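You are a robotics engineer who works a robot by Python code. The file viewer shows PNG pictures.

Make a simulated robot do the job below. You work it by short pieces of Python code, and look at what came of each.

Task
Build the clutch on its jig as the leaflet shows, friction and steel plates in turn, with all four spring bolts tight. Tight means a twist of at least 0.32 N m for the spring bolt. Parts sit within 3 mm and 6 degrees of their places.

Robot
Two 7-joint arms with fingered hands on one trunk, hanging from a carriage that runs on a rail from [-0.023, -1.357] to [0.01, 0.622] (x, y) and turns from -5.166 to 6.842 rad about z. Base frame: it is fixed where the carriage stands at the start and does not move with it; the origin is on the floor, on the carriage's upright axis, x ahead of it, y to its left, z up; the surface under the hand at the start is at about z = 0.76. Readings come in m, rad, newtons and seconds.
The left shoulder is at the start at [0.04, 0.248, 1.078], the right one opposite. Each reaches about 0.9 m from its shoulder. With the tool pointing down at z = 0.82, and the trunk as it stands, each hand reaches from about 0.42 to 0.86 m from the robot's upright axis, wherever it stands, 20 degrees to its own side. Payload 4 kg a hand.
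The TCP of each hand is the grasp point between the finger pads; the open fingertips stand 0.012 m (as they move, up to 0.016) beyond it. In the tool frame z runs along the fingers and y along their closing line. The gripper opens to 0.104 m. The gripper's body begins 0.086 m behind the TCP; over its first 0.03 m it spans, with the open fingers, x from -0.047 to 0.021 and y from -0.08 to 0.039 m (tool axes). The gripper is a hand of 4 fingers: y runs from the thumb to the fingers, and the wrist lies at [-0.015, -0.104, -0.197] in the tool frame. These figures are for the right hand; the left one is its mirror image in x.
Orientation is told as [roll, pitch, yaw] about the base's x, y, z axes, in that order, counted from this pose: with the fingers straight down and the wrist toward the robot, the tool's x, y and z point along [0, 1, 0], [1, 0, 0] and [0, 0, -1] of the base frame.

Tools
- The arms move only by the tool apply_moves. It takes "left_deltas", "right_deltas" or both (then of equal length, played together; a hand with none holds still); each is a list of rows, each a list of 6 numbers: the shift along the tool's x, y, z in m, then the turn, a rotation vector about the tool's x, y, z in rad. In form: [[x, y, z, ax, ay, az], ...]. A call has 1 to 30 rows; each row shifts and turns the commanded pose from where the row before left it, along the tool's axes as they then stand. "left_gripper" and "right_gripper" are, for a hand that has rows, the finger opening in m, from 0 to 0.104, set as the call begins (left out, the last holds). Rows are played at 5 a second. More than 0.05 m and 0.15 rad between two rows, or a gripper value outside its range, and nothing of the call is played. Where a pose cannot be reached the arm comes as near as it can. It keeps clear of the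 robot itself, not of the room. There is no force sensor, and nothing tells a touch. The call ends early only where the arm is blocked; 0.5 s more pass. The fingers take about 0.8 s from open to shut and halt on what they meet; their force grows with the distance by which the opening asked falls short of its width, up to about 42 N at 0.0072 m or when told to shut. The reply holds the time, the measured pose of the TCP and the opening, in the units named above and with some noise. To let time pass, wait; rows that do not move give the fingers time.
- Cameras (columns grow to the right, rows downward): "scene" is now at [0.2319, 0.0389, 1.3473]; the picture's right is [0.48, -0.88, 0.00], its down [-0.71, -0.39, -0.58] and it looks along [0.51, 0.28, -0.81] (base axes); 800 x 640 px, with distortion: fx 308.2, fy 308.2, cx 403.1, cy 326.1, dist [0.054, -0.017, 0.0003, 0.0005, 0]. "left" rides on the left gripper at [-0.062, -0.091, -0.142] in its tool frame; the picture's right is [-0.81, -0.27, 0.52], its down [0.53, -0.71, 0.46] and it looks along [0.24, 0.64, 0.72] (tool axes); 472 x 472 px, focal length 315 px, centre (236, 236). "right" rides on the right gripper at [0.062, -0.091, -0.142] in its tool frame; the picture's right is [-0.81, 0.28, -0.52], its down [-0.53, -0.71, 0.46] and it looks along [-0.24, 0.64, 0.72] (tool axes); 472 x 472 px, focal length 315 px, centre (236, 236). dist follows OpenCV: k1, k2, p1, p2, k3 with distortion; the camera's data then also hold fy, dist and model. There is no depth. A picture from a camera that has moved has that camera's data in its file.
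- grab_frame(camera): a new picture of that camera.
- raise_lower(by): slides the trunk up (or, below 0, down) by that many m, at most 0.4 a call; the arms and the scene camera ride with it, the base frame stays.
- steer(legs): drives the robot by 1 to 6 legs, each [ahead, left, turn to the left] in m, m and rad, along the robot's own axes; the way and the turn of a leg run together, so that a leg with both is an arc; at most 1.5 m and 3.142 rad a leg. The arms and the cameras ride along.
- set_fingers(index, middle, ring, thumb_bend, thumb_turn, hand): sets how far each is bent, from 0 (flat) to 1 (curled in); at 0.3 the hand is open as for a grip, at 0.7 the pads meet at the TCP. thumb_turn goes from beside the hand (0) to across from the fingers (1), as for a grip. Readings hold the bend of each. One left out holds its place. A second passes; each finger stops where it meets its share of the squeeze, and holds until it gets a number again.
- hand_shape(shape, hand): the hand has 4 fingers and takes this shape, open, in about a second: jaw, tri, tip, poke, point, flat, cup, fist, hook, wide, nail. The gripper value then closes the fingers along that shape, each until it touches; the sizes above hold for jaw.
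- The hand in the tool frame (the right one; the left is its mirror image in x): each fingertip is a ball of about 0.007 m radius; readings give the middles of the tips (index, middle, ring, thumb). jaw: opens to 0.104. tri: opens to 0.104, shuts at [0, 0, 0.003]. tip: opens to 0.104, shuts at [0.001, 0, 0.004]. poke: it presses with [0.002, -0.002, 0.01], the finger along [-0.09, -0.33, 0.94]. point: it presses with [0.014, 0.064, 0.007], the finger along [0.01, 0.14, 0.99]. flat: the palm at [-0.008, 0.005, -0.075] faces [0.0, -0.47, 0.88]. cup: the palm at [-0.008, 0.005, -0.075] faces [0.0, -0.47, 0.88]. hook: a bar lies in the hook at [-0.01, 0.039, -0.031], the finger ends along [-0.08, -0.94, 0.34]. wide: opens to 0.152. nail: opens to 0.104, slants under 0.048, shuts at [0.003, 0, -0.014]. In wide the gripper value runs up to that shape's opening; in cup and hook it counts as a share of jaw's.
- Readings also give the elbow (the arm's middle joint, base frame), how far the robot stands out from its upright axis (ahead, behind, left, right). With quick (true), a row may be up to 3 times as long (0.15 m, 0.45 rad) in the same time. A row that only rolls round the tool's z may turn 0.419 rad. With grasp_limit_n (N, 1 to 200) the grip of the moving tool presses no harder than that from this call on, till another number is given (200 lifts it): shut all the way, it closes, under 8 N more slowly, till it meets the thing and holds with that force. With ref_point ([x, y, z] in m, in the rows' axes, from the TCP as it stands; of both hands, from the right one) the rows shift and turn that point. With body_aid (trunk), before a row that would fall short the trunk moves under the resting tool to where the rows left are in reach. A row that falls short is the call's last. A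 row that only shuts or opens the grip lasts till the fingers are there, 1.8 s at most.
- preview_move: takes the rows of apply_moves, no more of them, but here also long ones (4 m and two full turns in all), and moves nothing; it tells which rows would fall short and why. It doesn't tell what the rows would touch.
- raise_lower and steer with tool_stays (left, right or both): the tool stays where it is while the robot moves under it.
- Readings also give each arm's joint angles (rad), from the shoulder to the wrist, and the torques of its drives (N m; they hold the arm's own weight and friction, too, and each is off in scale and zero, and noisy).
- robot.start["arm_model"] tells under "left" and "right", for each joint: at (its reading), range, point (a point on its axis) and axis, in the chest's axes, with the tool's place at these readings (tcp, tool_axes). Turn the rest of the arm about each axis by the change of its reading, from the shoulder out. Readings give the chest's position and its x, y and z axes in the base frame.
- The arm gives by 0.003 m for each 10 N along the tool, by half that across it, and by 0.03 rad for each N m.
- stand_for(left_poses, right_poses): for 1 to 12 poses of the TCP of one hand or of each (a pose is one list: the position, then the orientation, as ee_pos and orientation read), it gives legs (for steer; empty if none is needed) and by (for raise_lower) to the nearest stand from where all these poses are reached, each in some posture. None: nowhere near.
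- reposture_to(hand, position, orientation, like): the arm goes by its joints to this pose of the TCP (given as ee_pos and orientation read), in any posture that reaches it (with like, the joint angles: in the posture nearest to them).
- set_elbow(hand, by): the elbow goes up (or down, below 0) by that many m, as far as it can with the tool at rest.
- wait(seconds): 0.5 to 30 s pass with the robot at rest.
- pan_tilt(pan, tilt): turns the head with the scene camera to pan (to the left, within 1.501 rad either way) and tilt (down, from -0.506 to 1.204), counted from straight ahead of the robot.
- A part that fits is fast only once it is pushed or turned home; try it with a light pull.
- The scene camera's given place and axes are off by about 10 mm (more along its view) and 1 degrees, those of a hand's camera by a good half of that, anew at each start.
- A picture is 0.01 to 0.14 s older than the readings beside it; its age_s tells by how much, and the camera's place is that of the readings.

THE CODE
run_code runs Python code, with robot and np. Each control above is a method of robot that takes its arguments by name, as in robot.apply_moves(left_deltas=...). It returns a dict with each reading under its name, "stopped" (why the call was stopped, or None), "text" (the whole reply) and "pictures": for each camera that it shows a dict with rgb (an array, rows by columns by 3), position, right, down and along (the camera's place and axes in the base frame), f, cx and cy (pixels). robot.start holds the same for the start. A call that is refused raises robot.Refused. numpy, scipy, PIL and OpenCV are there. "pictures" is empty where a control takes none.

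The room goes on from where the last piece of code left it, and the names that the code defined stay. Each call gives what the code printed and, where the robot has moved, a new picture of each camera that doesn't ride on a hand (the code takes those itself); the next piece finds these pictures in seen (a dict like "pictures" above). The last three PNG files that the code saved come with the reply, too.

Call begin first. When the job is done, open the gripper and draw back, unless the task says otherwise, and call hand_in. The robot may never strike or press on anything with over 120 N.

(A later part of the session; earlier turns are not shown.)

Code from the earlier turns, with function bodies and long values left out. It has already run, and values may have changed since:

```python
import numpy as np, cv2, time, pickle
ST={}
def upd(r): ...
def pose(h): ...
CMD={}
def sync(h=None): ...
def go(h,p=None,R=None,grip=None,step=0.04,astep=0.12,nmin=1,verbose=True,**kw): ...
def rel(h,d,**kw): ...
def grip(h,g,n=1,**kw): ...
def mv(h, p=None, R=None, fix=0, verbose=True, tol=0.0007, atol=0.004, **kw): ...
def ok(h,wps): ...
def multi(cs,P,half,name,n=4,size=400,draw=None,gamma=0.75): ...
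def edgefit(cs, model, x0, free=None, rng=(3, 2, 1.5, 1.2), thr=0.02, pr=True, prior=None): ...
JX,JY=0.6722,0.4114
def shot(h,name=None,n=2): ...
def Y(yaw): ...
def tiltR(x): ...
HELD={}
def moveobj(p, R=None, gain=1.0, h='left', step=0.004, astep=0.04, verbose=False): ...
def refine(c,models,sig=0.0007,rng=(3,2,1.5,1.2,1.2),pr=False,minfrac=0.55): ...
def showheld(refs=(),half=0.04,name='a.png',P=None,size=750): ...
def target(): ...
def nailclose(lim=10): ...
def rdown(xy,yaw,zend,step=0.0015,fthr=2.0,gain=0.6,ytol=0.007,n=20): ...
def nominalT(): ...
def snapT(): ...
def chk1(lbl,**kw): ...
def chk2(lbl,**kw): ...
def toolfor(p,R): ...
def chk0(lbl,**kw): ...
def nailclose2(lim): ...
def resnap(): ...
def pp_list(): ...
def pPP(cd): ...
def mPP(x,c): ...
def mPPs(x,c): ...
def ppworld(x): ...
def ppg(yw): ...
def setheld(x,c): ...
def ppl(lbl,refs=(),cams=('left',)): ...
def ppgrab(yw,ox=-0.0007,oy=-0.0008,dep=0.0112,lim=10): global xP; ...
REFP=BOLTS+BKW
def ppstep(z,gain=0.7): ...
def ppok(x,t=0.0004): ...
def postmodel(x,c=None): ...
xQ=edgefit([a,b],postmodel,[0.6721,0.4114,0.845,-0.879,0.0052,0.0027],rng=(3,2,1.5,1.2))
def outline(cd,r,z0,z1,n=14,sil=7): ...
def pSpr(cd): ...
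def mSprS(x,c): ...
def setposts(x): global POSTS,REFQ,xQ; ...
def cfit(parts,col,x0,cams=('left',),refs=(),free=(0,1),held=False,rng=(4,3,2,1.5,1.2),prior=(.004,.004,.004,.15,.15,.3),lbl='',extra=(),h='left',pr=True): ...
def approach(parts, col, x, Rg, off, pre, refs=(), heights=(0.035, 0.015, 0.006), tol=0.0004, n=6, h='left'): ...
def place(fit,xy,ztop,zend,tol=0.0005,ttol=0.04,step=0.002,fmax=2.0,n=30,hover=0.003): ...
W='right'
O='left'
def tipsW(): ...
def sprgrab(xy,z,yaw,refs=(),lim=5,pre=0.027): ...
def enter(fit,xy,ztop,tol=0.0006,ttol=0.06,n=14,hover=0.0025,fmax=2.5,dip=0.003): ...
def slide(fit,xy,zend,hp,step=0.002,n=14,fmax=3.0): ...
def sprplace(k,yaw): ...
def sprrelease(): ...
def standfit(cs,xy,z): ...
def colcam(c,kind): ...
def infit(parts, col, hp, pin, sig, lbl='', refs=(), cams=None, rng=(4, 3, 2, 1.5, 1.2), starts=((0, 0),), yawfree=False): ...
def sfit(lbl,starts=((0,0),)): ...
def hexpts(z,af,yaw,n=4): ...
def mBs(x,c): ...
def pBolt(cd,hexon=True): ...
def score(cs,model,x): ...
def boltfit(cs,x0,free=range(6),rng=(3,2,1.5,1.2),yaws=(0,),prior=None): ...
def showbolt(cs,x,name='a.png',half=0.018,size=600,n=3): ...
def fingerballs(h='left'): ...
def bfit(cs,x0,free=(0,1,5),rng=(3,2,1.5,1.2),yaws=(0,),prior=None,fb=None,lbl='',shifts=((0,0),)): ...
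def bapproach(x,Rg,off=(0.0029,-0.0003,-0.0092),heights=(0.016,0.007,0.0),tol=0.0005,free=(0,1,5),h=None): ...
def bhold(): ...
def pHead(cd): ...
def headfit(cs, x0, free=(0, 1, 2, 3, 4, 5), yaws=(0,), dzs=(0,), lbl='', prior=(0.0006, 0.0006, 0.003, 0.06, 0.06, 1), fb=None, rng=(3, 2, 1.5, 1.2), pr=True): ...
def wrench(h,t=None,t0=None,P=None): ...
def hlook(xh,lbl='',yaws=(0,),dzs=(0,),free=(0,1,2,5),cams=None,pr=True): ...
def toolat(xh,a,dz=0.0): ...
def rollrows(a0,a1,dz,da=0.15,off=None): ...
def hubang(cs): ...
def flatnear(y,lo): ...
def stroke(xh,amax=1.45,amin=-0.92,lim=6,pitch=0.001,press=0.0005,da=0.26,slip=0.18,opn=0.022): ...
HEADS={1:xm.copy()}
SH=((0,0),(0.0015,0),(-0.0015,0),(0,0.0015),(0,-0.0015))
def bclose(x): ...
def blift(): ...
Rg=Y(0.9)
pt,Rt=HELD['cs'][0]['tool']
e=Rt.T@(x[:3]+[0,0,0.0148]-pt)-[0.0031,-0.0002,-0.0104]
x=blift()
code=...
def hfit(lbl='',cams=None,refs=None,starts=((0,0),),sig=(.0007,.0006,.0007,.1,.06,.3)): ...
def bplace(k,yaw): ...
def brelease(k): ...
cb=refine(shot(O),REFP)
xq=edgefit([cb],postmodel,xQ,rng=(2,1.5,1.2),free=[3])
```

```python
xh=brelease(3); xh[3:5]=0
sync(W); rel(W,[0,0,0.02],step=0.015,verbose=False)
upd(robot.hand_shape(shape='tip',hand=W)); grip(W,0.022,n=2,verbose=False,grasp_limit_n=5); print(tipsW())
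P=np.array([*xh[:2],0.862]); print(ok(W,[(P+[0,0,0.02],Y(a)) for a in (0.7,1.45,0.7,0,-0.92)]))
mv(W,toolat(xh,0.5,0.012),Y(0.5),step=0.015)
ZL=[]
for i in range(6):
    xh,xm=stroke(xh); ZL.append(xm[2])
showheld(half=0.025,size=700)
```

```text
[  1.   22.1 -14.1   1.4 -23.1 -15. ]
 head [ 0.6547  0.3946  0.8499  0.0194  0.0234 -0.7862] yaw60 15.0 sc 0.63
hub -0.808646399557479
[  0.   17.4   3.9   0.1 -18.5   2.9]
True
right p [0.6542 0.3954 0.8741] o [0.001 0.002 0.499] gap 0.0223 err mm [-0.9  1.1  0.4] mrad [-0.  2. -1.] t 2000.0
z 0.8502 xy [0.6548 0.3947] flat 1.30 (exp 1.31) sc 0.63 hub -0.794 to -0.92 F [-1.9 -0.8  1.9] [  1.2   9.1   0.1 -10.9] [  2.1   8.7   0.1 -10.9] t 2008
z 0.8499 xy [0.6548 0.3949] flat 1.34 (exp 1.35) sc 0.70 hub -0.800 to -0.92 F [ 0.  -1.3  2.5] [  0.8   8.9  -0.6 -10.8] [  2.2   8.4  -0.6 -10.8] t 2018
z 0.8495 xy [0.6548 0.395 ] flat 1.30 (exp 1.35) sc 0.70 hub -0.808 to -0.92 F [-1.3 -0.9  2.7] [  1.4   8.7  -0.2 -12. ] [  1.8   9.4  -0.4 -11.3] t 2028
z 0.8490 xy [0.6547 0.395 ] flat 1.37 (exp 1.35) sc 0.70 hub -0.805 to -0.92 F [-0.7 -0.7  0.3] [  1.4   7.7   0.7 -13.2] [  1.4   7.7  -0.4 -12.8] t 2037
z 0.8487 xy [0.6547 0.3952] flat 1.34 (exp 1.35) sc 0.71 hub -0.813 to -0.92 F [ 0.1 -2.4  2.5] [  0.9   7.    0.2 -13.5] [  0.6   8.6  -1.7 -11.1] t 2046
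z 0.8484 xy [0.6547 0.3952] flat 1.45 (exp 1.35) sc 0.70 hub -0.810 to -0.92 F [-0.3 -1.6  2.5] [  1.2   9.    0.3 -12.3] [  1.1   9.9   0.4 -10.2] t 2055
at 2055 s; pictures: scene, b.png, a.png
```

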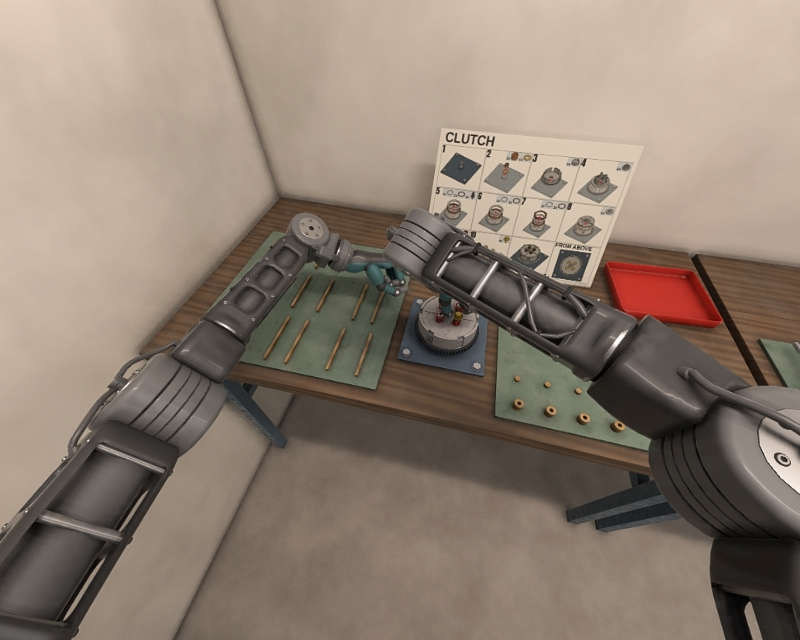

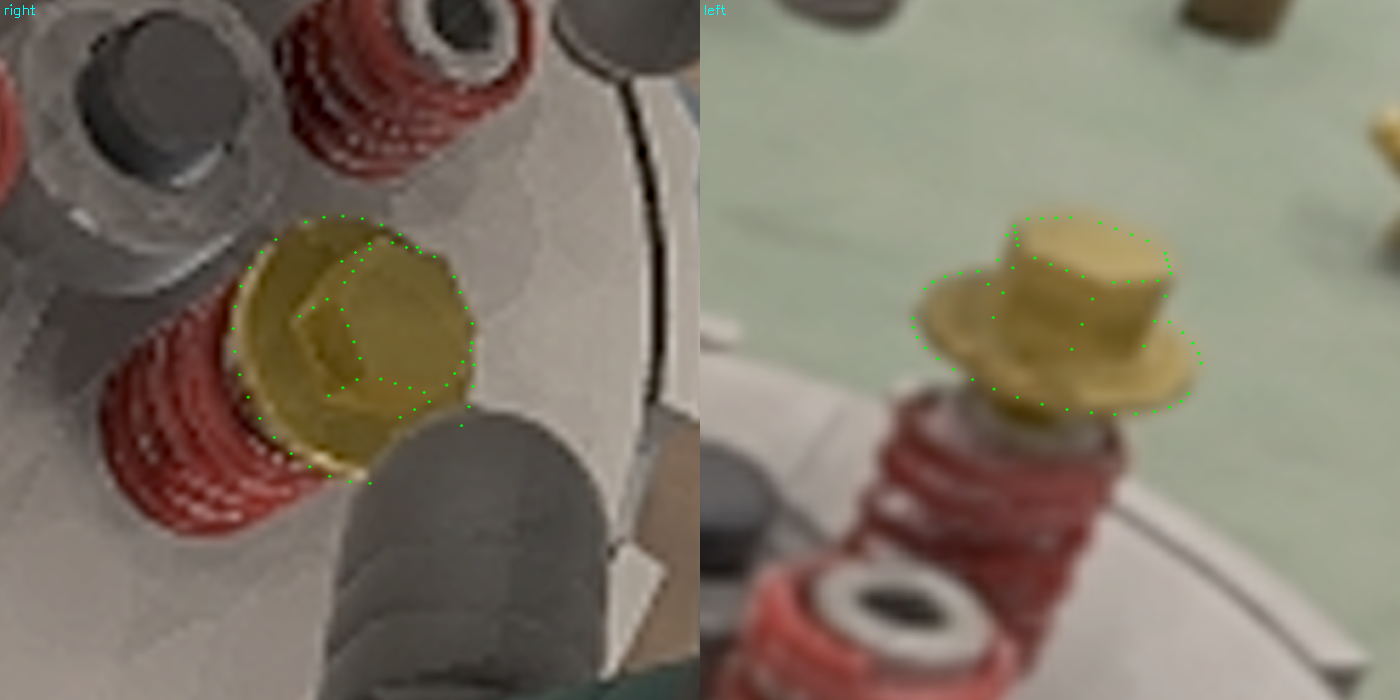

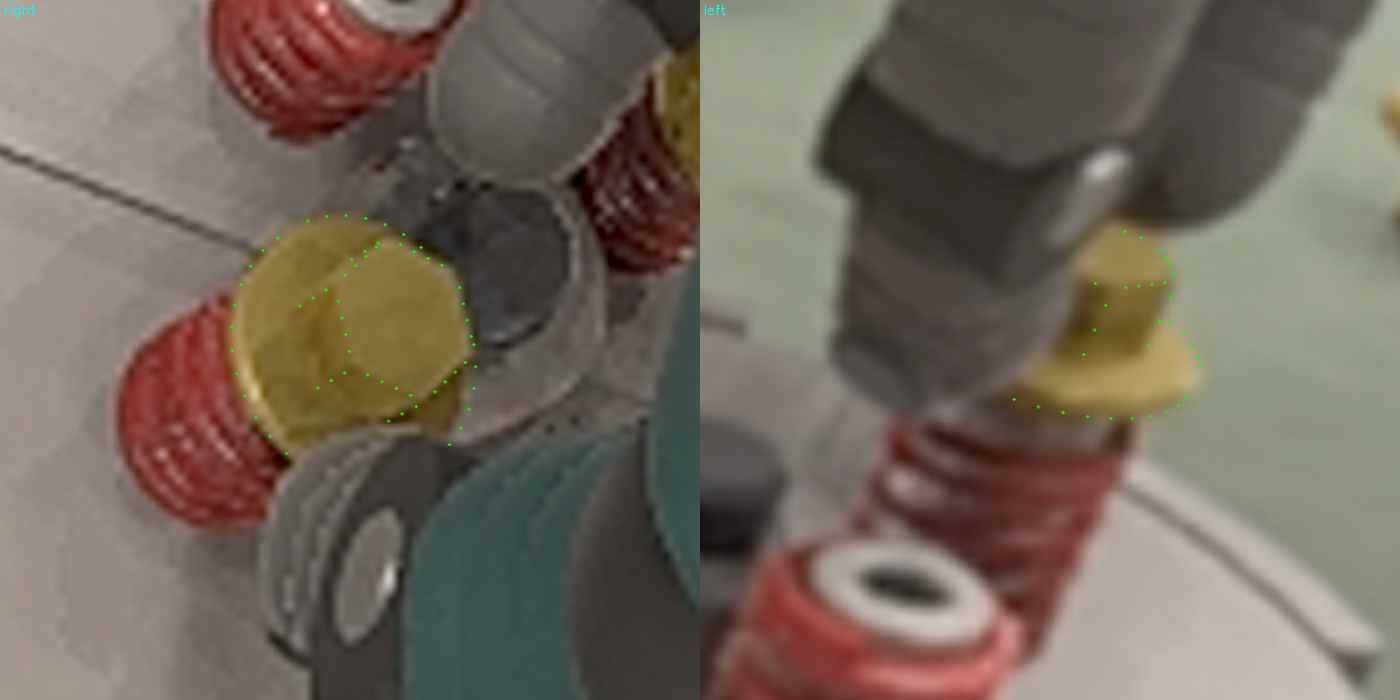

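```python
code='''
def rundown(xh,n=8,zend=0.8466):
    for i in range(n):
        last=xh[2]<zend-0.0001
        xh,xm=stroke(xh,amin=0.1 if last else -0.92)
        if xm[2]<zend: break
    return xh,xm
'''
open('/workdir/runs/start0/lib30.py','a').write(code); exec(code)
xh,xm=rundown(xh); showheld(half=0.025,size=700)
```

```text
z 0.8475 xy [0.6549 0.3955] flat 1.37 (exp 1.35) sc 0.69 hub -0.842 to -0.92 F [-1.6 -1.9  2.3] [  1.8  10.    0.1 -11.2] [  1.8  10.   -1.2 -10.7] t 2066
z 0.8481 xy [0.6547 0.3955] flat 1.37 (exp 1.35) sc 0.68 hub -0.830 to -0.92 F [-2.7 -1.4  1.7] [  1.2   8.7   0.  -12. ] [  0.3   7.6  -1.8 -11.7] t 2075
z 0.8472 xy [0.6548 0.3956] flat 1.45 (exp 1.35) sc 0.70 hub -0.824 to -0.92 F [-0.6 -0.5  0.4] [  1.4   8.2   0.3 -11.1] [  1.4   8.2  -1.4 -11.9] t 2086
z 0.8471 xy [0.6547 0.3957] flat 1.34 (exp 1.35) sc 0.70 hub -0.830 to -0.92 F [-1.  -0.6  0.8] [  0.8   9.9   0.1 -10.8] [  1.   11.3  -1.3 -10. ] t 2096
z 0.8470 xy [0.6547 0.3956] flat 1.32 (exp 1.35) sc 0.74 hub -0.830 to -0.92 F [-0.9  0.1  1. ] [  1.3   9.1   0.4 -10.8] [  0.6   9.6  -0.8 -11.5] t 2106
z 0.8465 xy [0.6547 0.3956] flat 1.34 (exp 1.35) sc 0.67 hub -0.835 to -0.92 F [1.5 1.8 1.1] [  1.7   9.6  -0.4 -11.5] [ 1.5  8.9  4.6 -8.6] t 2116
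at 2116 s; pictures: scene, a.png
```

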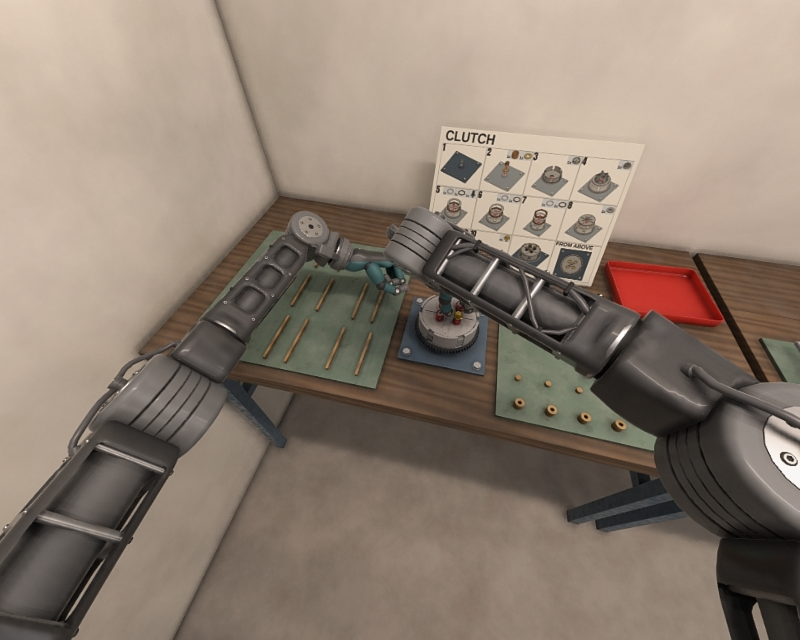

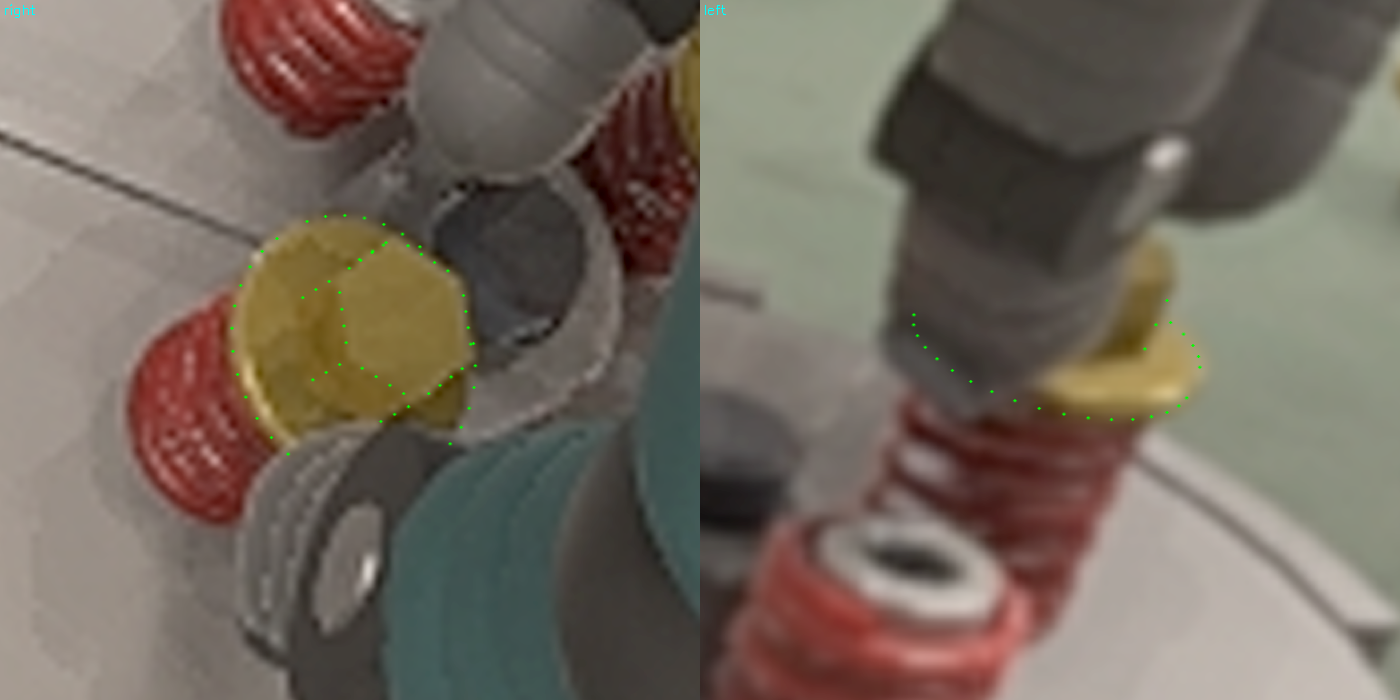

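```python
sync(W); rel(W,[0,0,0.025],step=0.012,verbose=False); mv(W,CMD[W][0]+[0,0,0.0],Y(0.0),astep=0.15)
cs=[refine(shot(h),REFP) for h in (W,O)]; xq=edgefit(cs,postmodel,xQ,rng=(2,1.5,1.2),free=[3]); setposts(xq)
for k in (1,3): HEADS[k]=headfit(cs,[*POSTS[k][:2],0.8464,0,0,0],free=(0,1,2,5),yaws=(-0.35,0,0.35),fb=fingerballs(W),lbl=str(k))
multi([(W,cs[0]),(O,cs[1])],[JX,JY,0.84],0.05,'b.png',n=2,size=800)
mv(W,[0.68,0.33,0.90],Y(0.3),astep=0.15)
upd(robot.hand_shape(shape='nail',hand=W)); grip(W,0.03,n=2,verbose=False,grasp_limit_n=5); print(tipsW())
Rg=Y(0.3); xC=np.array([0.7399,0.1112,0.7682,0,0,0])
print(ok(W,[([0.7399,0.1112,0.86],Rg),([0.7399,0.1112,0.775],Rg)]))
mv(W,[0.7399,0.1112,0.86],Rg); mv(W,[0.7409,0.1082,0.805],Rg)
c=shot(W); x=bfit([c],xC,fb=fingerballs(W),shifts=SH,yaws=(-0.35,0,0.35)); showheld(half=0.055,size=900,P=x[:3]+[0,0,0.015])
```

```text
right p [0.6563 0.3938 0.8831] o [-0.007  0.002  0.002] gap 0.0226 err mm [-0.  -1.2  0.9] mrad [-7.  2.  2.] t 2118.4
fit [ 0.6721  0.4114  0.845  -0.8302  0.0054  0.0029] n 261 med 0.44
1 head [ 0.69    0.4276  0.8465  0.      0.     -0.4128] yaw60 36.3 sc 0.73
3 head [ 0.6545  0.3952  0.8462  0.      0.     -0.3062] yaw60 42.5 sc 0.67
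right p [0.6798 0.3276 0.9001] o [ 0.003 -0.003  0.298] gap 0.0226 err mm [-0.2 -2.4  0.1] mrad [ 4. -2. -2.] t 2119.2
[  2.2  22.  -14.5   2.1 -22.3 -14.8]
True
right p [0.7392 0.1142 0.8604] o [-0.002  0.002  0.301] gap 0.0304 err mm [-0.7  3.   0.4] mrad [-3.  1.  1.] t 2124.0
right p [0.7428 0.107  0.8061] o [-0.004  0.002  0.299] gap 0.0304 err mm [ 1.9 -1.2  1.1] mrad [-4.  1. -1.] t 2124.9
 bolt [0.7418 0.1111 0.7682 0.     0.     1.092 ] sc 0.71 flange in tool [ 4.5  0.1 22.5] F [-0.3  0.3 -0.1]
at 2125 s; pictures: scene, b.png, a.png
```

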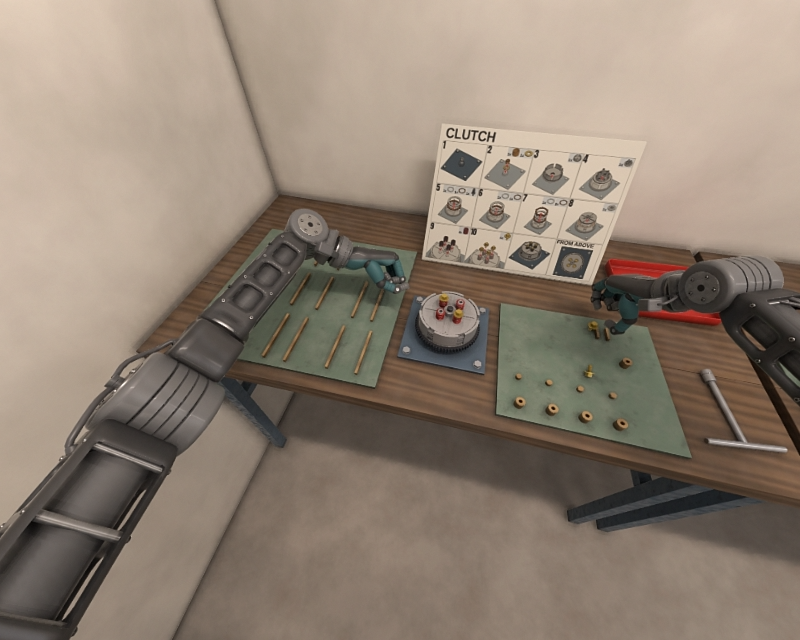

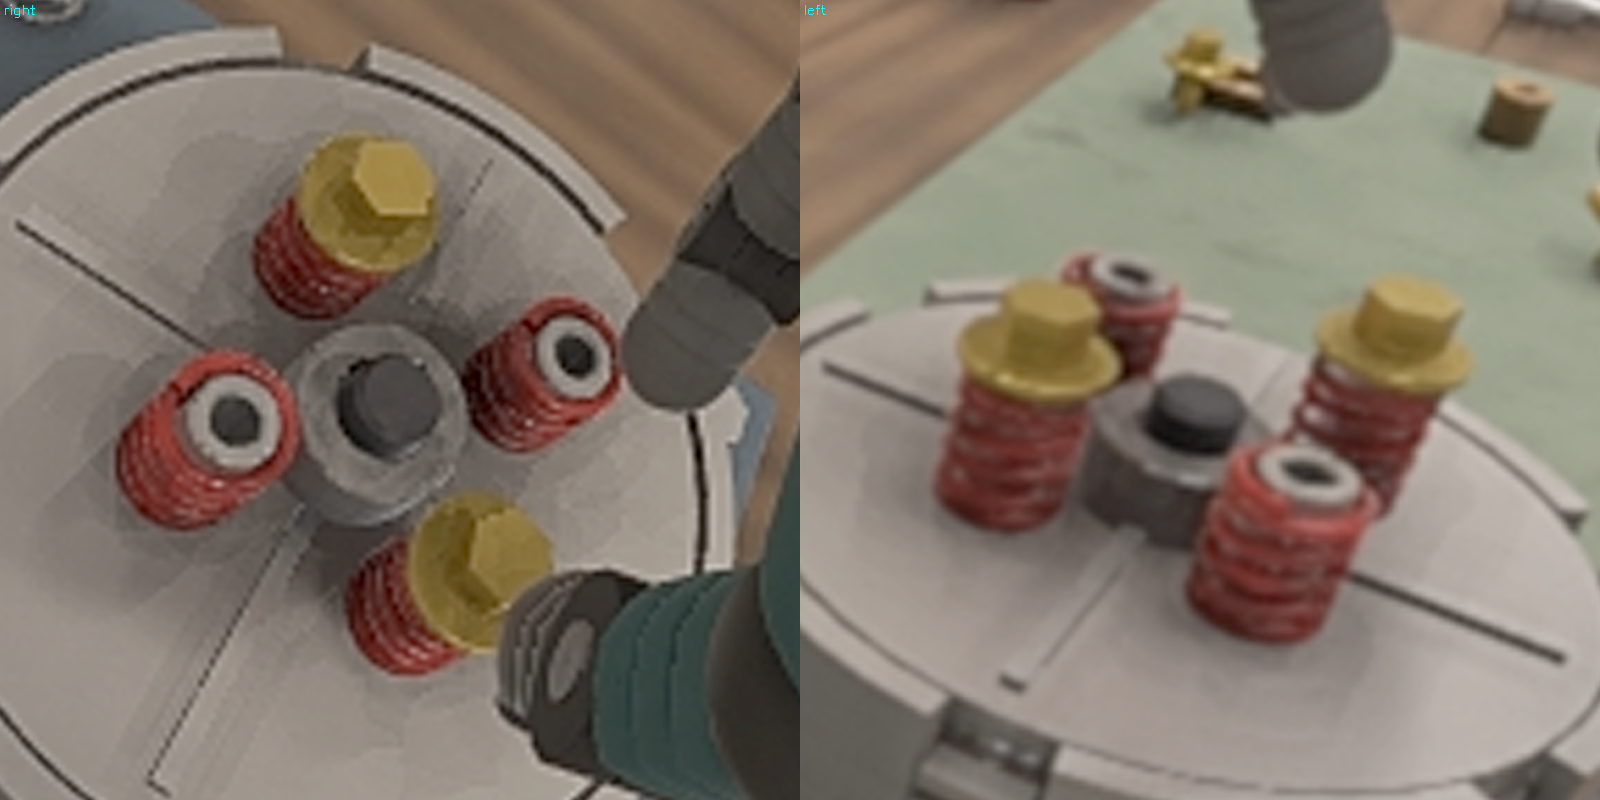

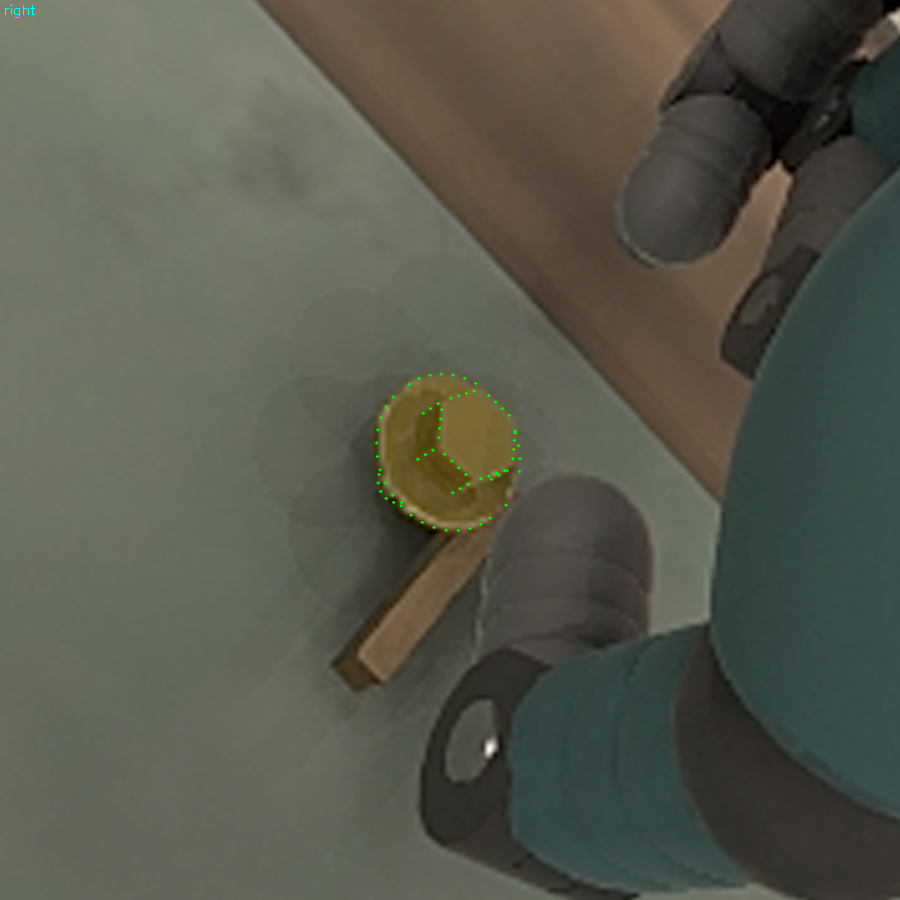

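```python
Rg=Y(0.08); OFFB=np.array([0.0031,-0.0002,-0.0104]); x=bapproach(x,Rg,off=OFFB,tol=0.0006); print(tipsW())
pt,Rt=HELD['cs'][0]['tool']; e=Rt.T@(x[:3]+[0,0,0.0148]-pt)-OFFB
if np.abs(e).max()<0.0008: x=bclose(x)
showheld(half=0.03,size=700,P=x[:3]+[0,0,0.015])
```

```text
h16 bolt [0.7409 0.1116 0.7682 0.     0.     1.0898] sc 0.80 flange in tool [ 3.7 -0.6  7.7] F [0.  0.3 0.2]
h16 bolt [0.7397 0.1112 0.7682 0.     0.     1.105 ] sc 0.77 flange in tool [ 3.2 -1.2  4.8] F [-0.9 -0.1  0.7]
h16 bolt [0.7401 0.1112 0.7682 0.     0.     1.1239] sc 0.68 flange in tool [2.6 0.5 5.7] F [-0.   0.2 -0.2]
h7 bolt [0.7401 0.1107 0.7682 0.     0.     1.1208] sc 0.74 flange in tool [ 2.8 -0.7 -4.5] F [-0.2  0.1 -0.3]
h7 bolt [0.7409 0.1119 0.7682 0.     0.     1.1049] sc 0.80 flange in tool [ 4.2 -0.1 -4.2] F [-0.4 -0.2  0.2]
h7 bolt [0.7406 0.1116 0.7682 0.     0.     1.1078] sc 0.79 flange in tool [ 1.6 -0.4 -2.4] F [ 0.3  0.3 -0.1]
h7 bolt [0.7393 0.1117 0.7682 0.     0.     1.087 ] sc 0.80 flange in tool [ 3.8 -0.8 -5. ] F [-0.5 -0.2  0.3]
h7 bolt [0.7404 0.1114 0.7682 0.     0.     1.0806] sc 0.73 flange in tool [ 2.6  0.4 -3. ] F [ 0.5  0.2 -0.3]
h0 bolt [0.7401 0.1117 0.7682 0.     0.     1.1011] sc 0.74 flange in tool [  4.    0.2 -10.9] F [-0.9 -0.1  0.5]
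h0 bolt [0.7393 0.1112 0.7682 0.     0.     1.1161] sc 0.77 flange in tool [  2.9   0.1 -10.3] F [ 1.   0.2 -0.7]
[  2.2  22.  -14.5   2.1 -22.3 -14.8]
 bolt [0.7392 0.1113 0.7682 0.0019 0.0006 1.1031] sc 0.76 flange in tool [  3.1  -0.  -10.2] F [-0.4 -0.   0.3]
0.0215 [  3.7  18.1 -12.5   2.8 -19.1 -15.3] 0.0221
 bolt [ 0.7392  0.1112  0.7682  0.0072 -0.0029  1.1054] sc 0.74 flange in tool [  3.   -0.1 -10.2] F [-0.4  0.   0.5]
0.0165 [  3.4  16.4 -14.4   3.2 -15.7 -15.2] 0.0174
 bolt [0.7394 0.1104 0.7682 0.0061 0.0007 1.1046] sc 0.73 flange in tool [ 2.8 -0.6 -9.8] F [-0.9 -0.4  2.7]
0.0125 [  3.8  14.7 -13.5   3.2 -15.1 -16.1] 0.0143
 bolt [ 0.7398  0.1103  0.7682 -0.0018 -0.0133  1.1105] sc 0.72 flange in tool [ 2.8 -0.6 -9.7] F [-0.1  0.   2.3]
0.0 [  3.8  14.7 -13.5   2.9 -15.1 -14.4] 0.0142
at 2136 s; pictures: scene, b.png, a.png
```

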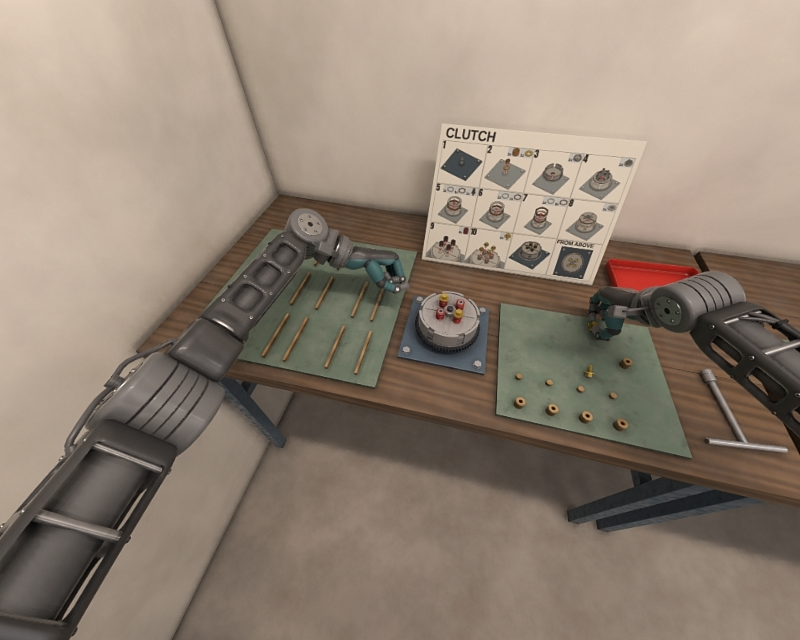

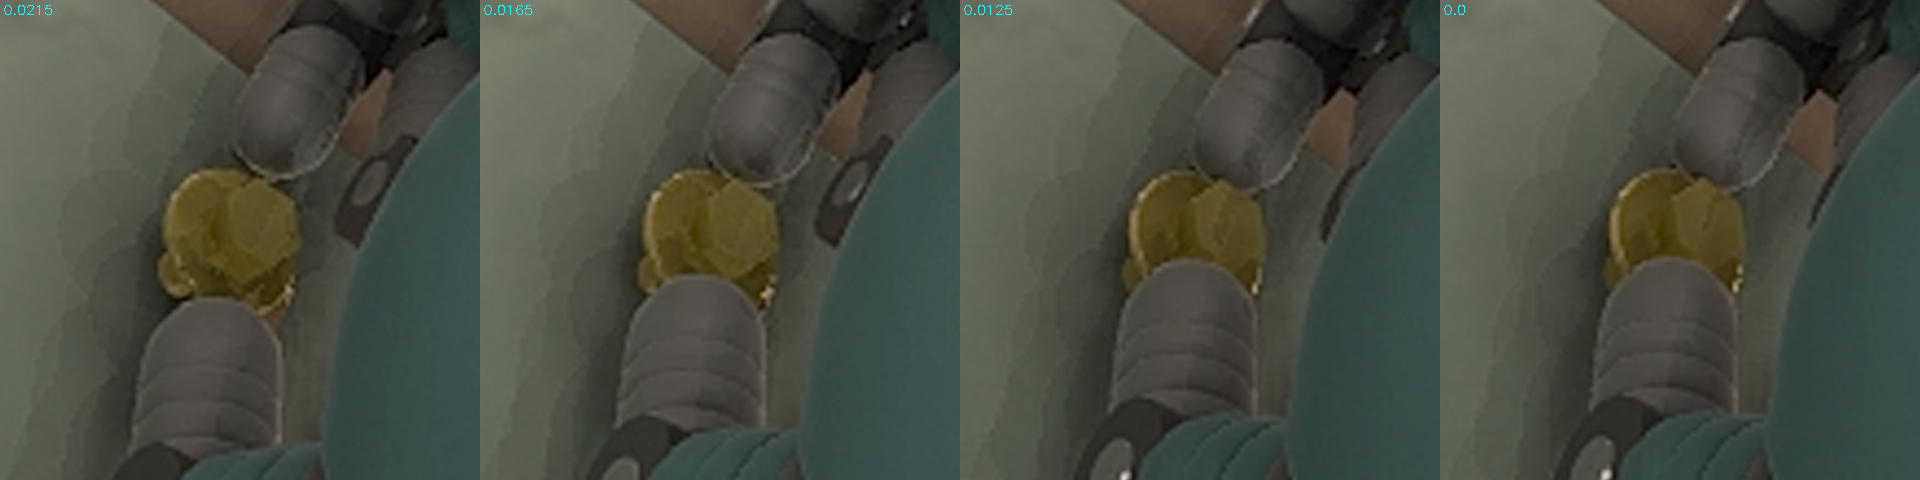

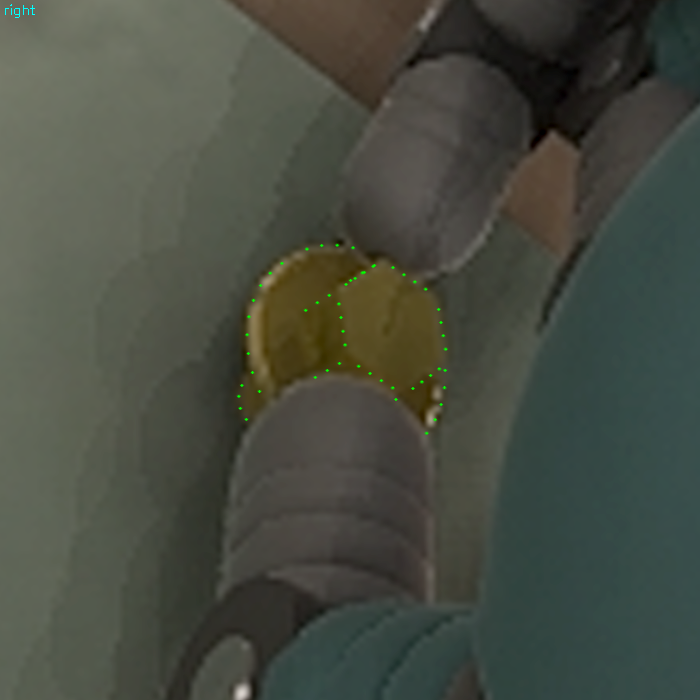

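```python
x=blift()
```

```text
lift x [ 0.7403  0.1104  0.7676  0.017  -0.0147  1.115 ] pin [ 2.6 -0.2 -9.1] [ 0.012 -0.017 -0.535] sc 0.74 F [1.2 0.1 0.3] t 2135.9
[  3.8  14.7 -13.5   2.9 -15.1 -14.4] 0.0141
lift x [ 0.7401  0.1102  0.7729 -0.0113  0.0087  1.1069] pin [ 2.7 -0.3 -8.7] [-0.015  0.01  -0.543] sc 0.81 F [ 0.4  0.3 -0.1] t 2137.1
[  3.6  14.  -13.4   2.9 -14.  -15.5] 0.0126
lift x [ 0.7392  0.1098  0.7773 -0.0521  0.0152  1.1038] pin [ 2.4 -0.2 -8.4] [-0.056  0.019 -0.546] sc 0.58 F [ 0.5  0.1 -0.6] t 2137.9
[  3.6  14.  -13.4   2.9 -14.  -15.5] 0.0126
lift x [ 0.7398  0.1096  0.7888 -0.0532  0.0198  1.0739] pin [ 2.4 -0.2 -8.3] [-0.056  0.024 -0.575] sc 0.61 F [ 0.3 -0.1  0.1] t 2139.0
[  3.6  14.  -13.4   2.9 -14.  -15.5] 0.0126
at 2139 s; pictures: scene, a.png
```

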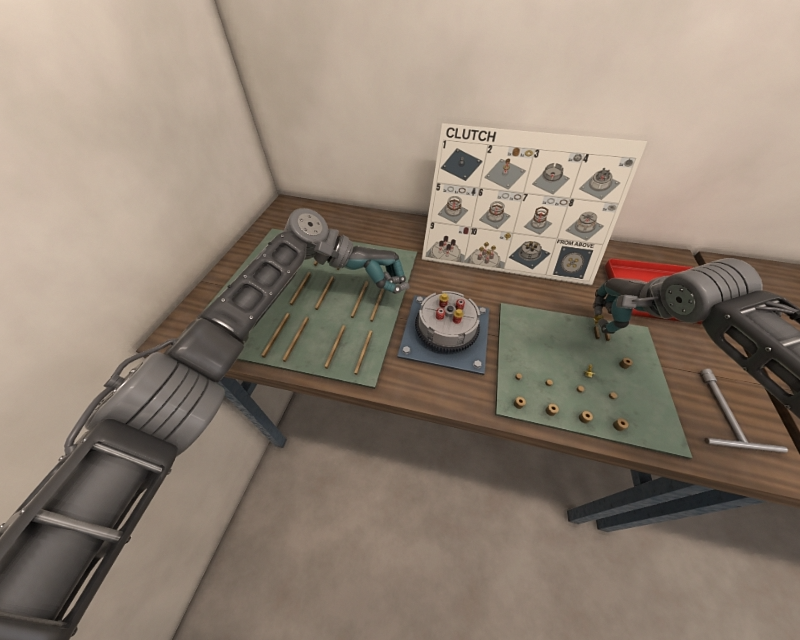

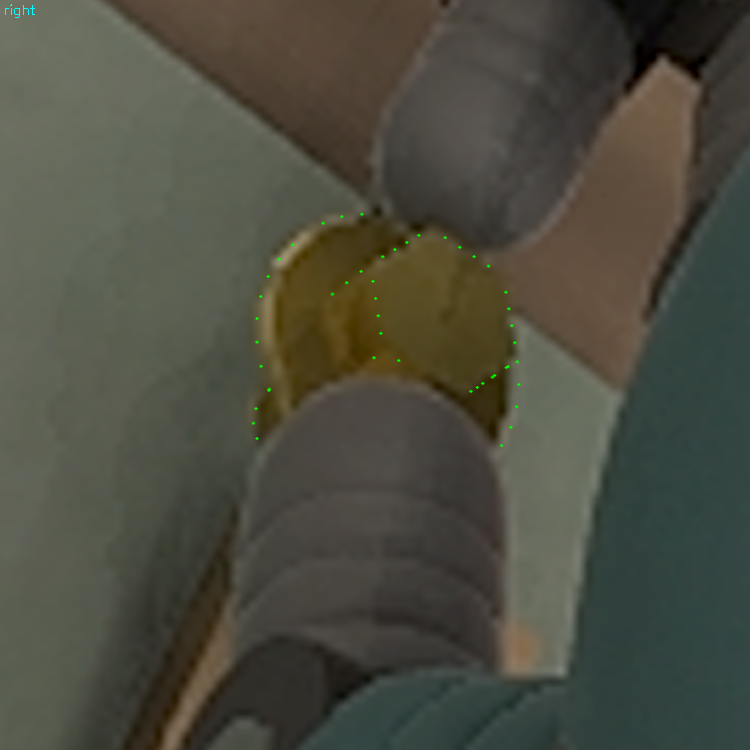

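```python
r=bplace(0,0.70)
```

```text
over x [ 0.6892  0.3931  0.8639 -0.0875 -0.1008  1.7373] pin [ 2.4 -0.4 -8.6] [-0.131 -0.024 -0.534] sc 0.64 F [-0.1 -0.  -0.1] t 2143.8
again x [ 0.6892  0.393   0.8639 -0.0913 -0.1029  1.7072] pin [ 2.4 -0.4 -8.7] [-0.135 -0.023 -0.564] sc 0.66 F [-0.1 -0.  -0.1] t 2143.8
[  2.8  13.5 -13.6   2.7 -14.9 -14.9] 0.0133
low x [ 0.6875  0.394   0.8495 -0.153  -0.0491  1.6355] pin [ 2.6  0.3 -8.8] [-0.149  0.057 -0.629] sc 0.64 F [-0.6 -0.5  0.4] t 2144.8
en x [ 0.6865  0.3933  0.8468 -0.1354 -0.0374  1.6667] pin [ 2.6  0.3 -8.8] [-0.127  0.056 -0.599] sc 0.69 F [-0.8 -0.5  0.7] t 2145.4
en x [ 0.689   0.3936  0.8467 -0.1355 -0.0231  1.639 ] pin [ 2.7  0.2 -8.9] [-0.119  0.066 -0.626] sc 0.72 F [ 0.  -0.1 -0.3] t 2145.9
en x [ 0.6889  0.3936  0.8466 -0.1376 -0.0262  1.6506] pin [ 2.7  0.2 -8.8] [-0.123  0.065 -0.615] sc 0.70 F [-0.5 -0.4  0.3] t 2146.2
en x [ 0.6889  0.3933  0.8474 -0.1394 -0.0413  1.6567] pin [ 2.8 -0.1 -9. ] [-0.134  0.056 -0.609] sc 0.64 F [ 0.2  0.2 -0.3] t 2146.7
en x [ 0.6888  0.3941  0.8465 -0.144  -0.0521  1.6549] pin [ 2.8 -0.4 -8.9] [-0.144  0.05  -0.611] sc 0.68 F [-0.8 -0.4  0.6] t 2147.2
en x [ 0.6877  0.3942  0.8474 -0.1499 -0.0602  1.7011] pin [ 2.8 -0.3 -8.9] [-0.153  0.048 -0.565] sc 0.69 F [ 0.2  0.6 -0.7] t 2147.6
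en x [ 0.6879  0.3933  0.8474 -0.1388 -0.0496  1.6904] pin [ 2.8 -0.2 -8.7] [-0.137  0.048 -0.576] sc 0.70 F [-0.2 -0.4  0.4] t 2148.0
en x [ 0.6876  0.3934  0.8472 -0.1387 -0.0422  1.6696] pin [ 2.8 -0.2 -8.6] [-0.133  0.054 -0.596] sc 0.67 F [0. 0. 0.] t 2148.3
en x [ 0.6887  0.3942  0.8461 -0.1437 -0.0556  1.6803] pin [ 2.8 -0.3 -9. ] [-0.146  0.047 -0.585] sc 0.70 F [-0.5 -0.2  0.2] t 2148.8
en x [ 0.6885  0.3945  0.847  -0.137  -0.0516  1.7032] pin [ 2.8 -0.2 -8.7] [-0.137  0.046 -0.563] sc 0.66 F [ 0.3  0.3 -0.7] t 2149.3
n
at 2149 s; pictures: scene, a.png
```

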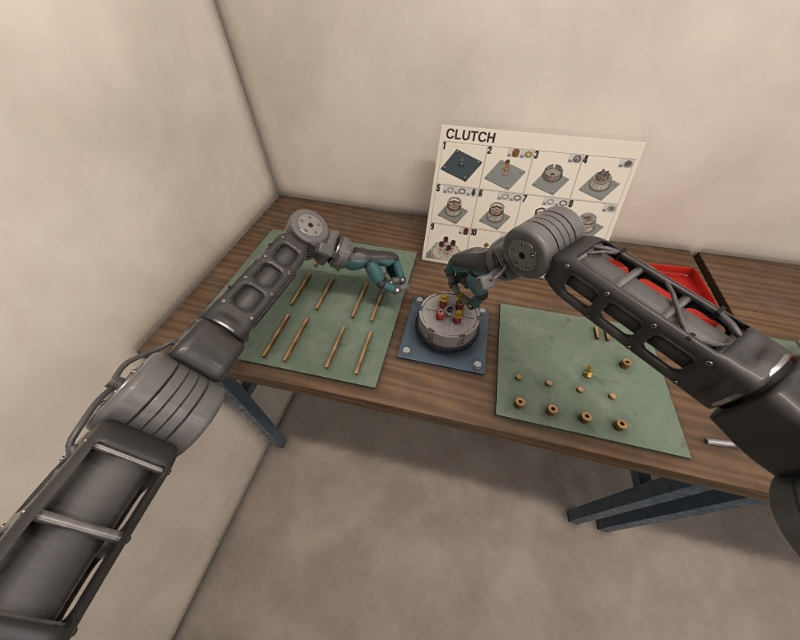

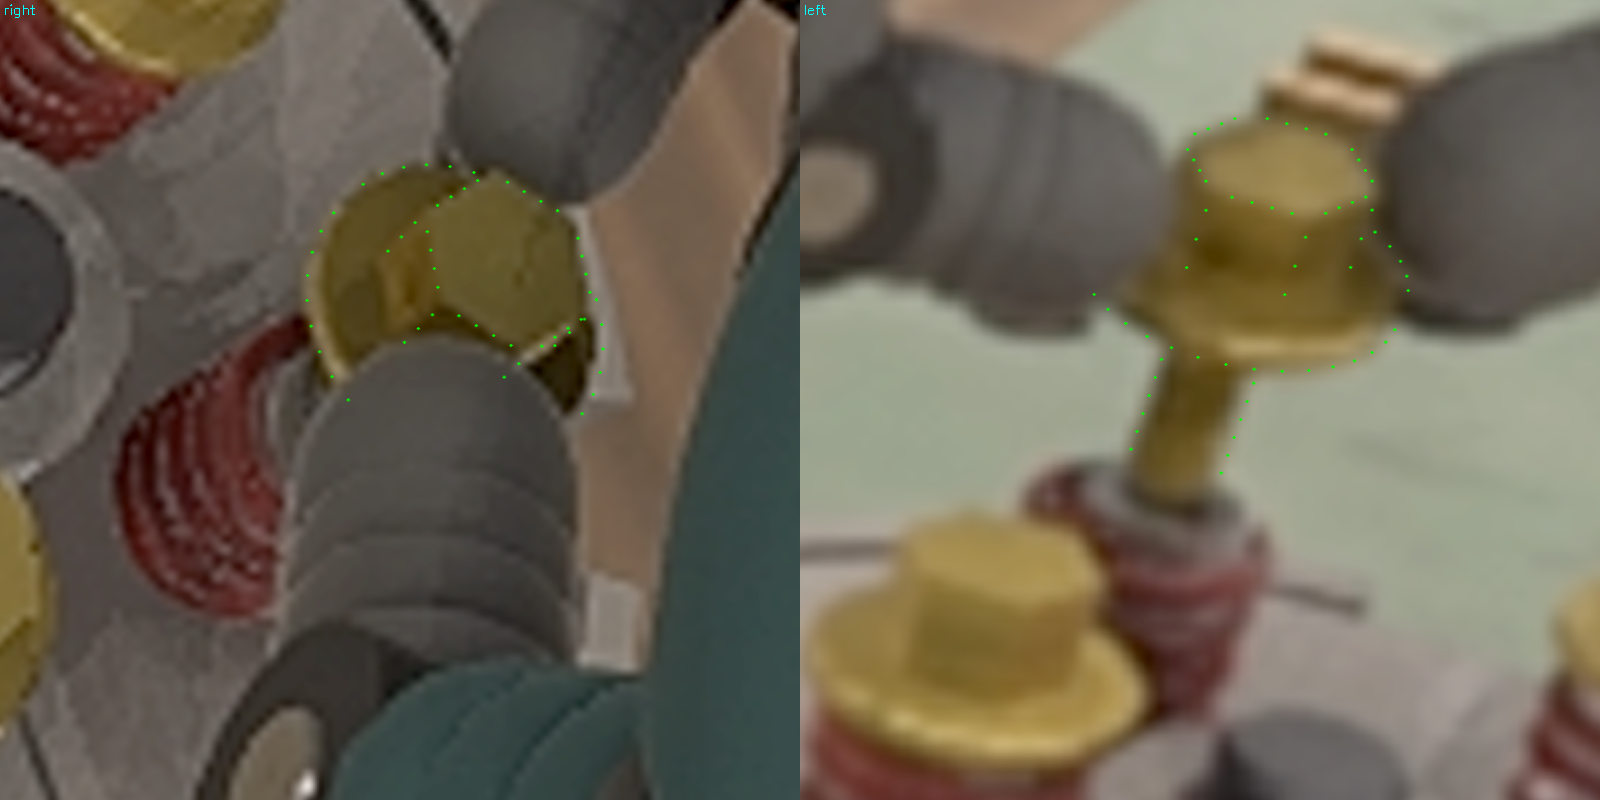

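```python
y=HELD['x'].copy(); y[3:5]*=0.15
moveobj([*POSTS[0][:2],0.849],tiltR(y),h=W,step=0.004); x=hfit('straight'); x=hfit('again')
r=enter(hfit,POSTS[0][:2],0.845,tol=0.0005,ttol=9,n=10,hover=0.002,dip=0.0028,fmax=2.5); print(r)
if r=='in': r=slide(hfit,POSTS[0][:2],0.8362,0.0148,step=0.002,n=8,fmax=3.0); print(r)
showheld(half=0.025,size=800,P=POSTS[0][:2].tolist()+[0.852])
```

```text
straight x [ 0.6877  0.3929  0.8489 -0.0398 -0.0158  1.691 ] pin [ 2.7 -0.3 -9. ] [-0.156  0.053 -0.574] sc 0.64 F [-0.2 -0.3  0.1] t 2150.4
again x [ 0.6876  0.393   0.8488 -0.0344 -0.0122  1.6943] pin [ 2.8 -0.3 -8.9] [-0.15   0.052 -0.571] sc 0.64 F [-0.2 -0.3  0.1] t 2150.4
en x [ 0.6885  0.3938  0.8476 -0.0081  0.0039  1.7115] pin [ 2.8 -0.1 -8.5] [-0.119  0.048 -0.555] sc 0.63 F [-0.7 -0.6  0.3] t 2150.8
en x [ 0.6884  0.3933  0.8416  0.0059 -0.007   1.6436] pin [ 2.9 -0.3 -8.9] [-0.116  0.031 -0.624] sc 0.69 F [-1.1  0.1  0.2] t 2151.5
in
sl x [ 0.6885  0.3936  0.8402 -0.0057  0.0091  1.6731] pin [ 3.  -0.4 -8.8] [-0.114  0.051 -0.593] sc 0.64 F [-1.7 -0.1  0.3] t 2152.2
sl x [ 0.6881  0.3936  0.838  -0.0092  0.0185  1.6573] pin [ 3.  -0.5 -8.8] [-0.11   0.06  -0.609] sc 0.66 F [-0.8 -0.2  0.3] t 2152.7
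sl x [ 0.6879  0.3936  0.8363 -0.0113  0.0285  1.6995] pin [ 3.  -0.4 -8.6] [-0.105  0.069 -0.568] sc 0.67 F [-1.9 -0.6  0.7] t 2153.3
down
at 2153 s; pictures: scene, a.png
```

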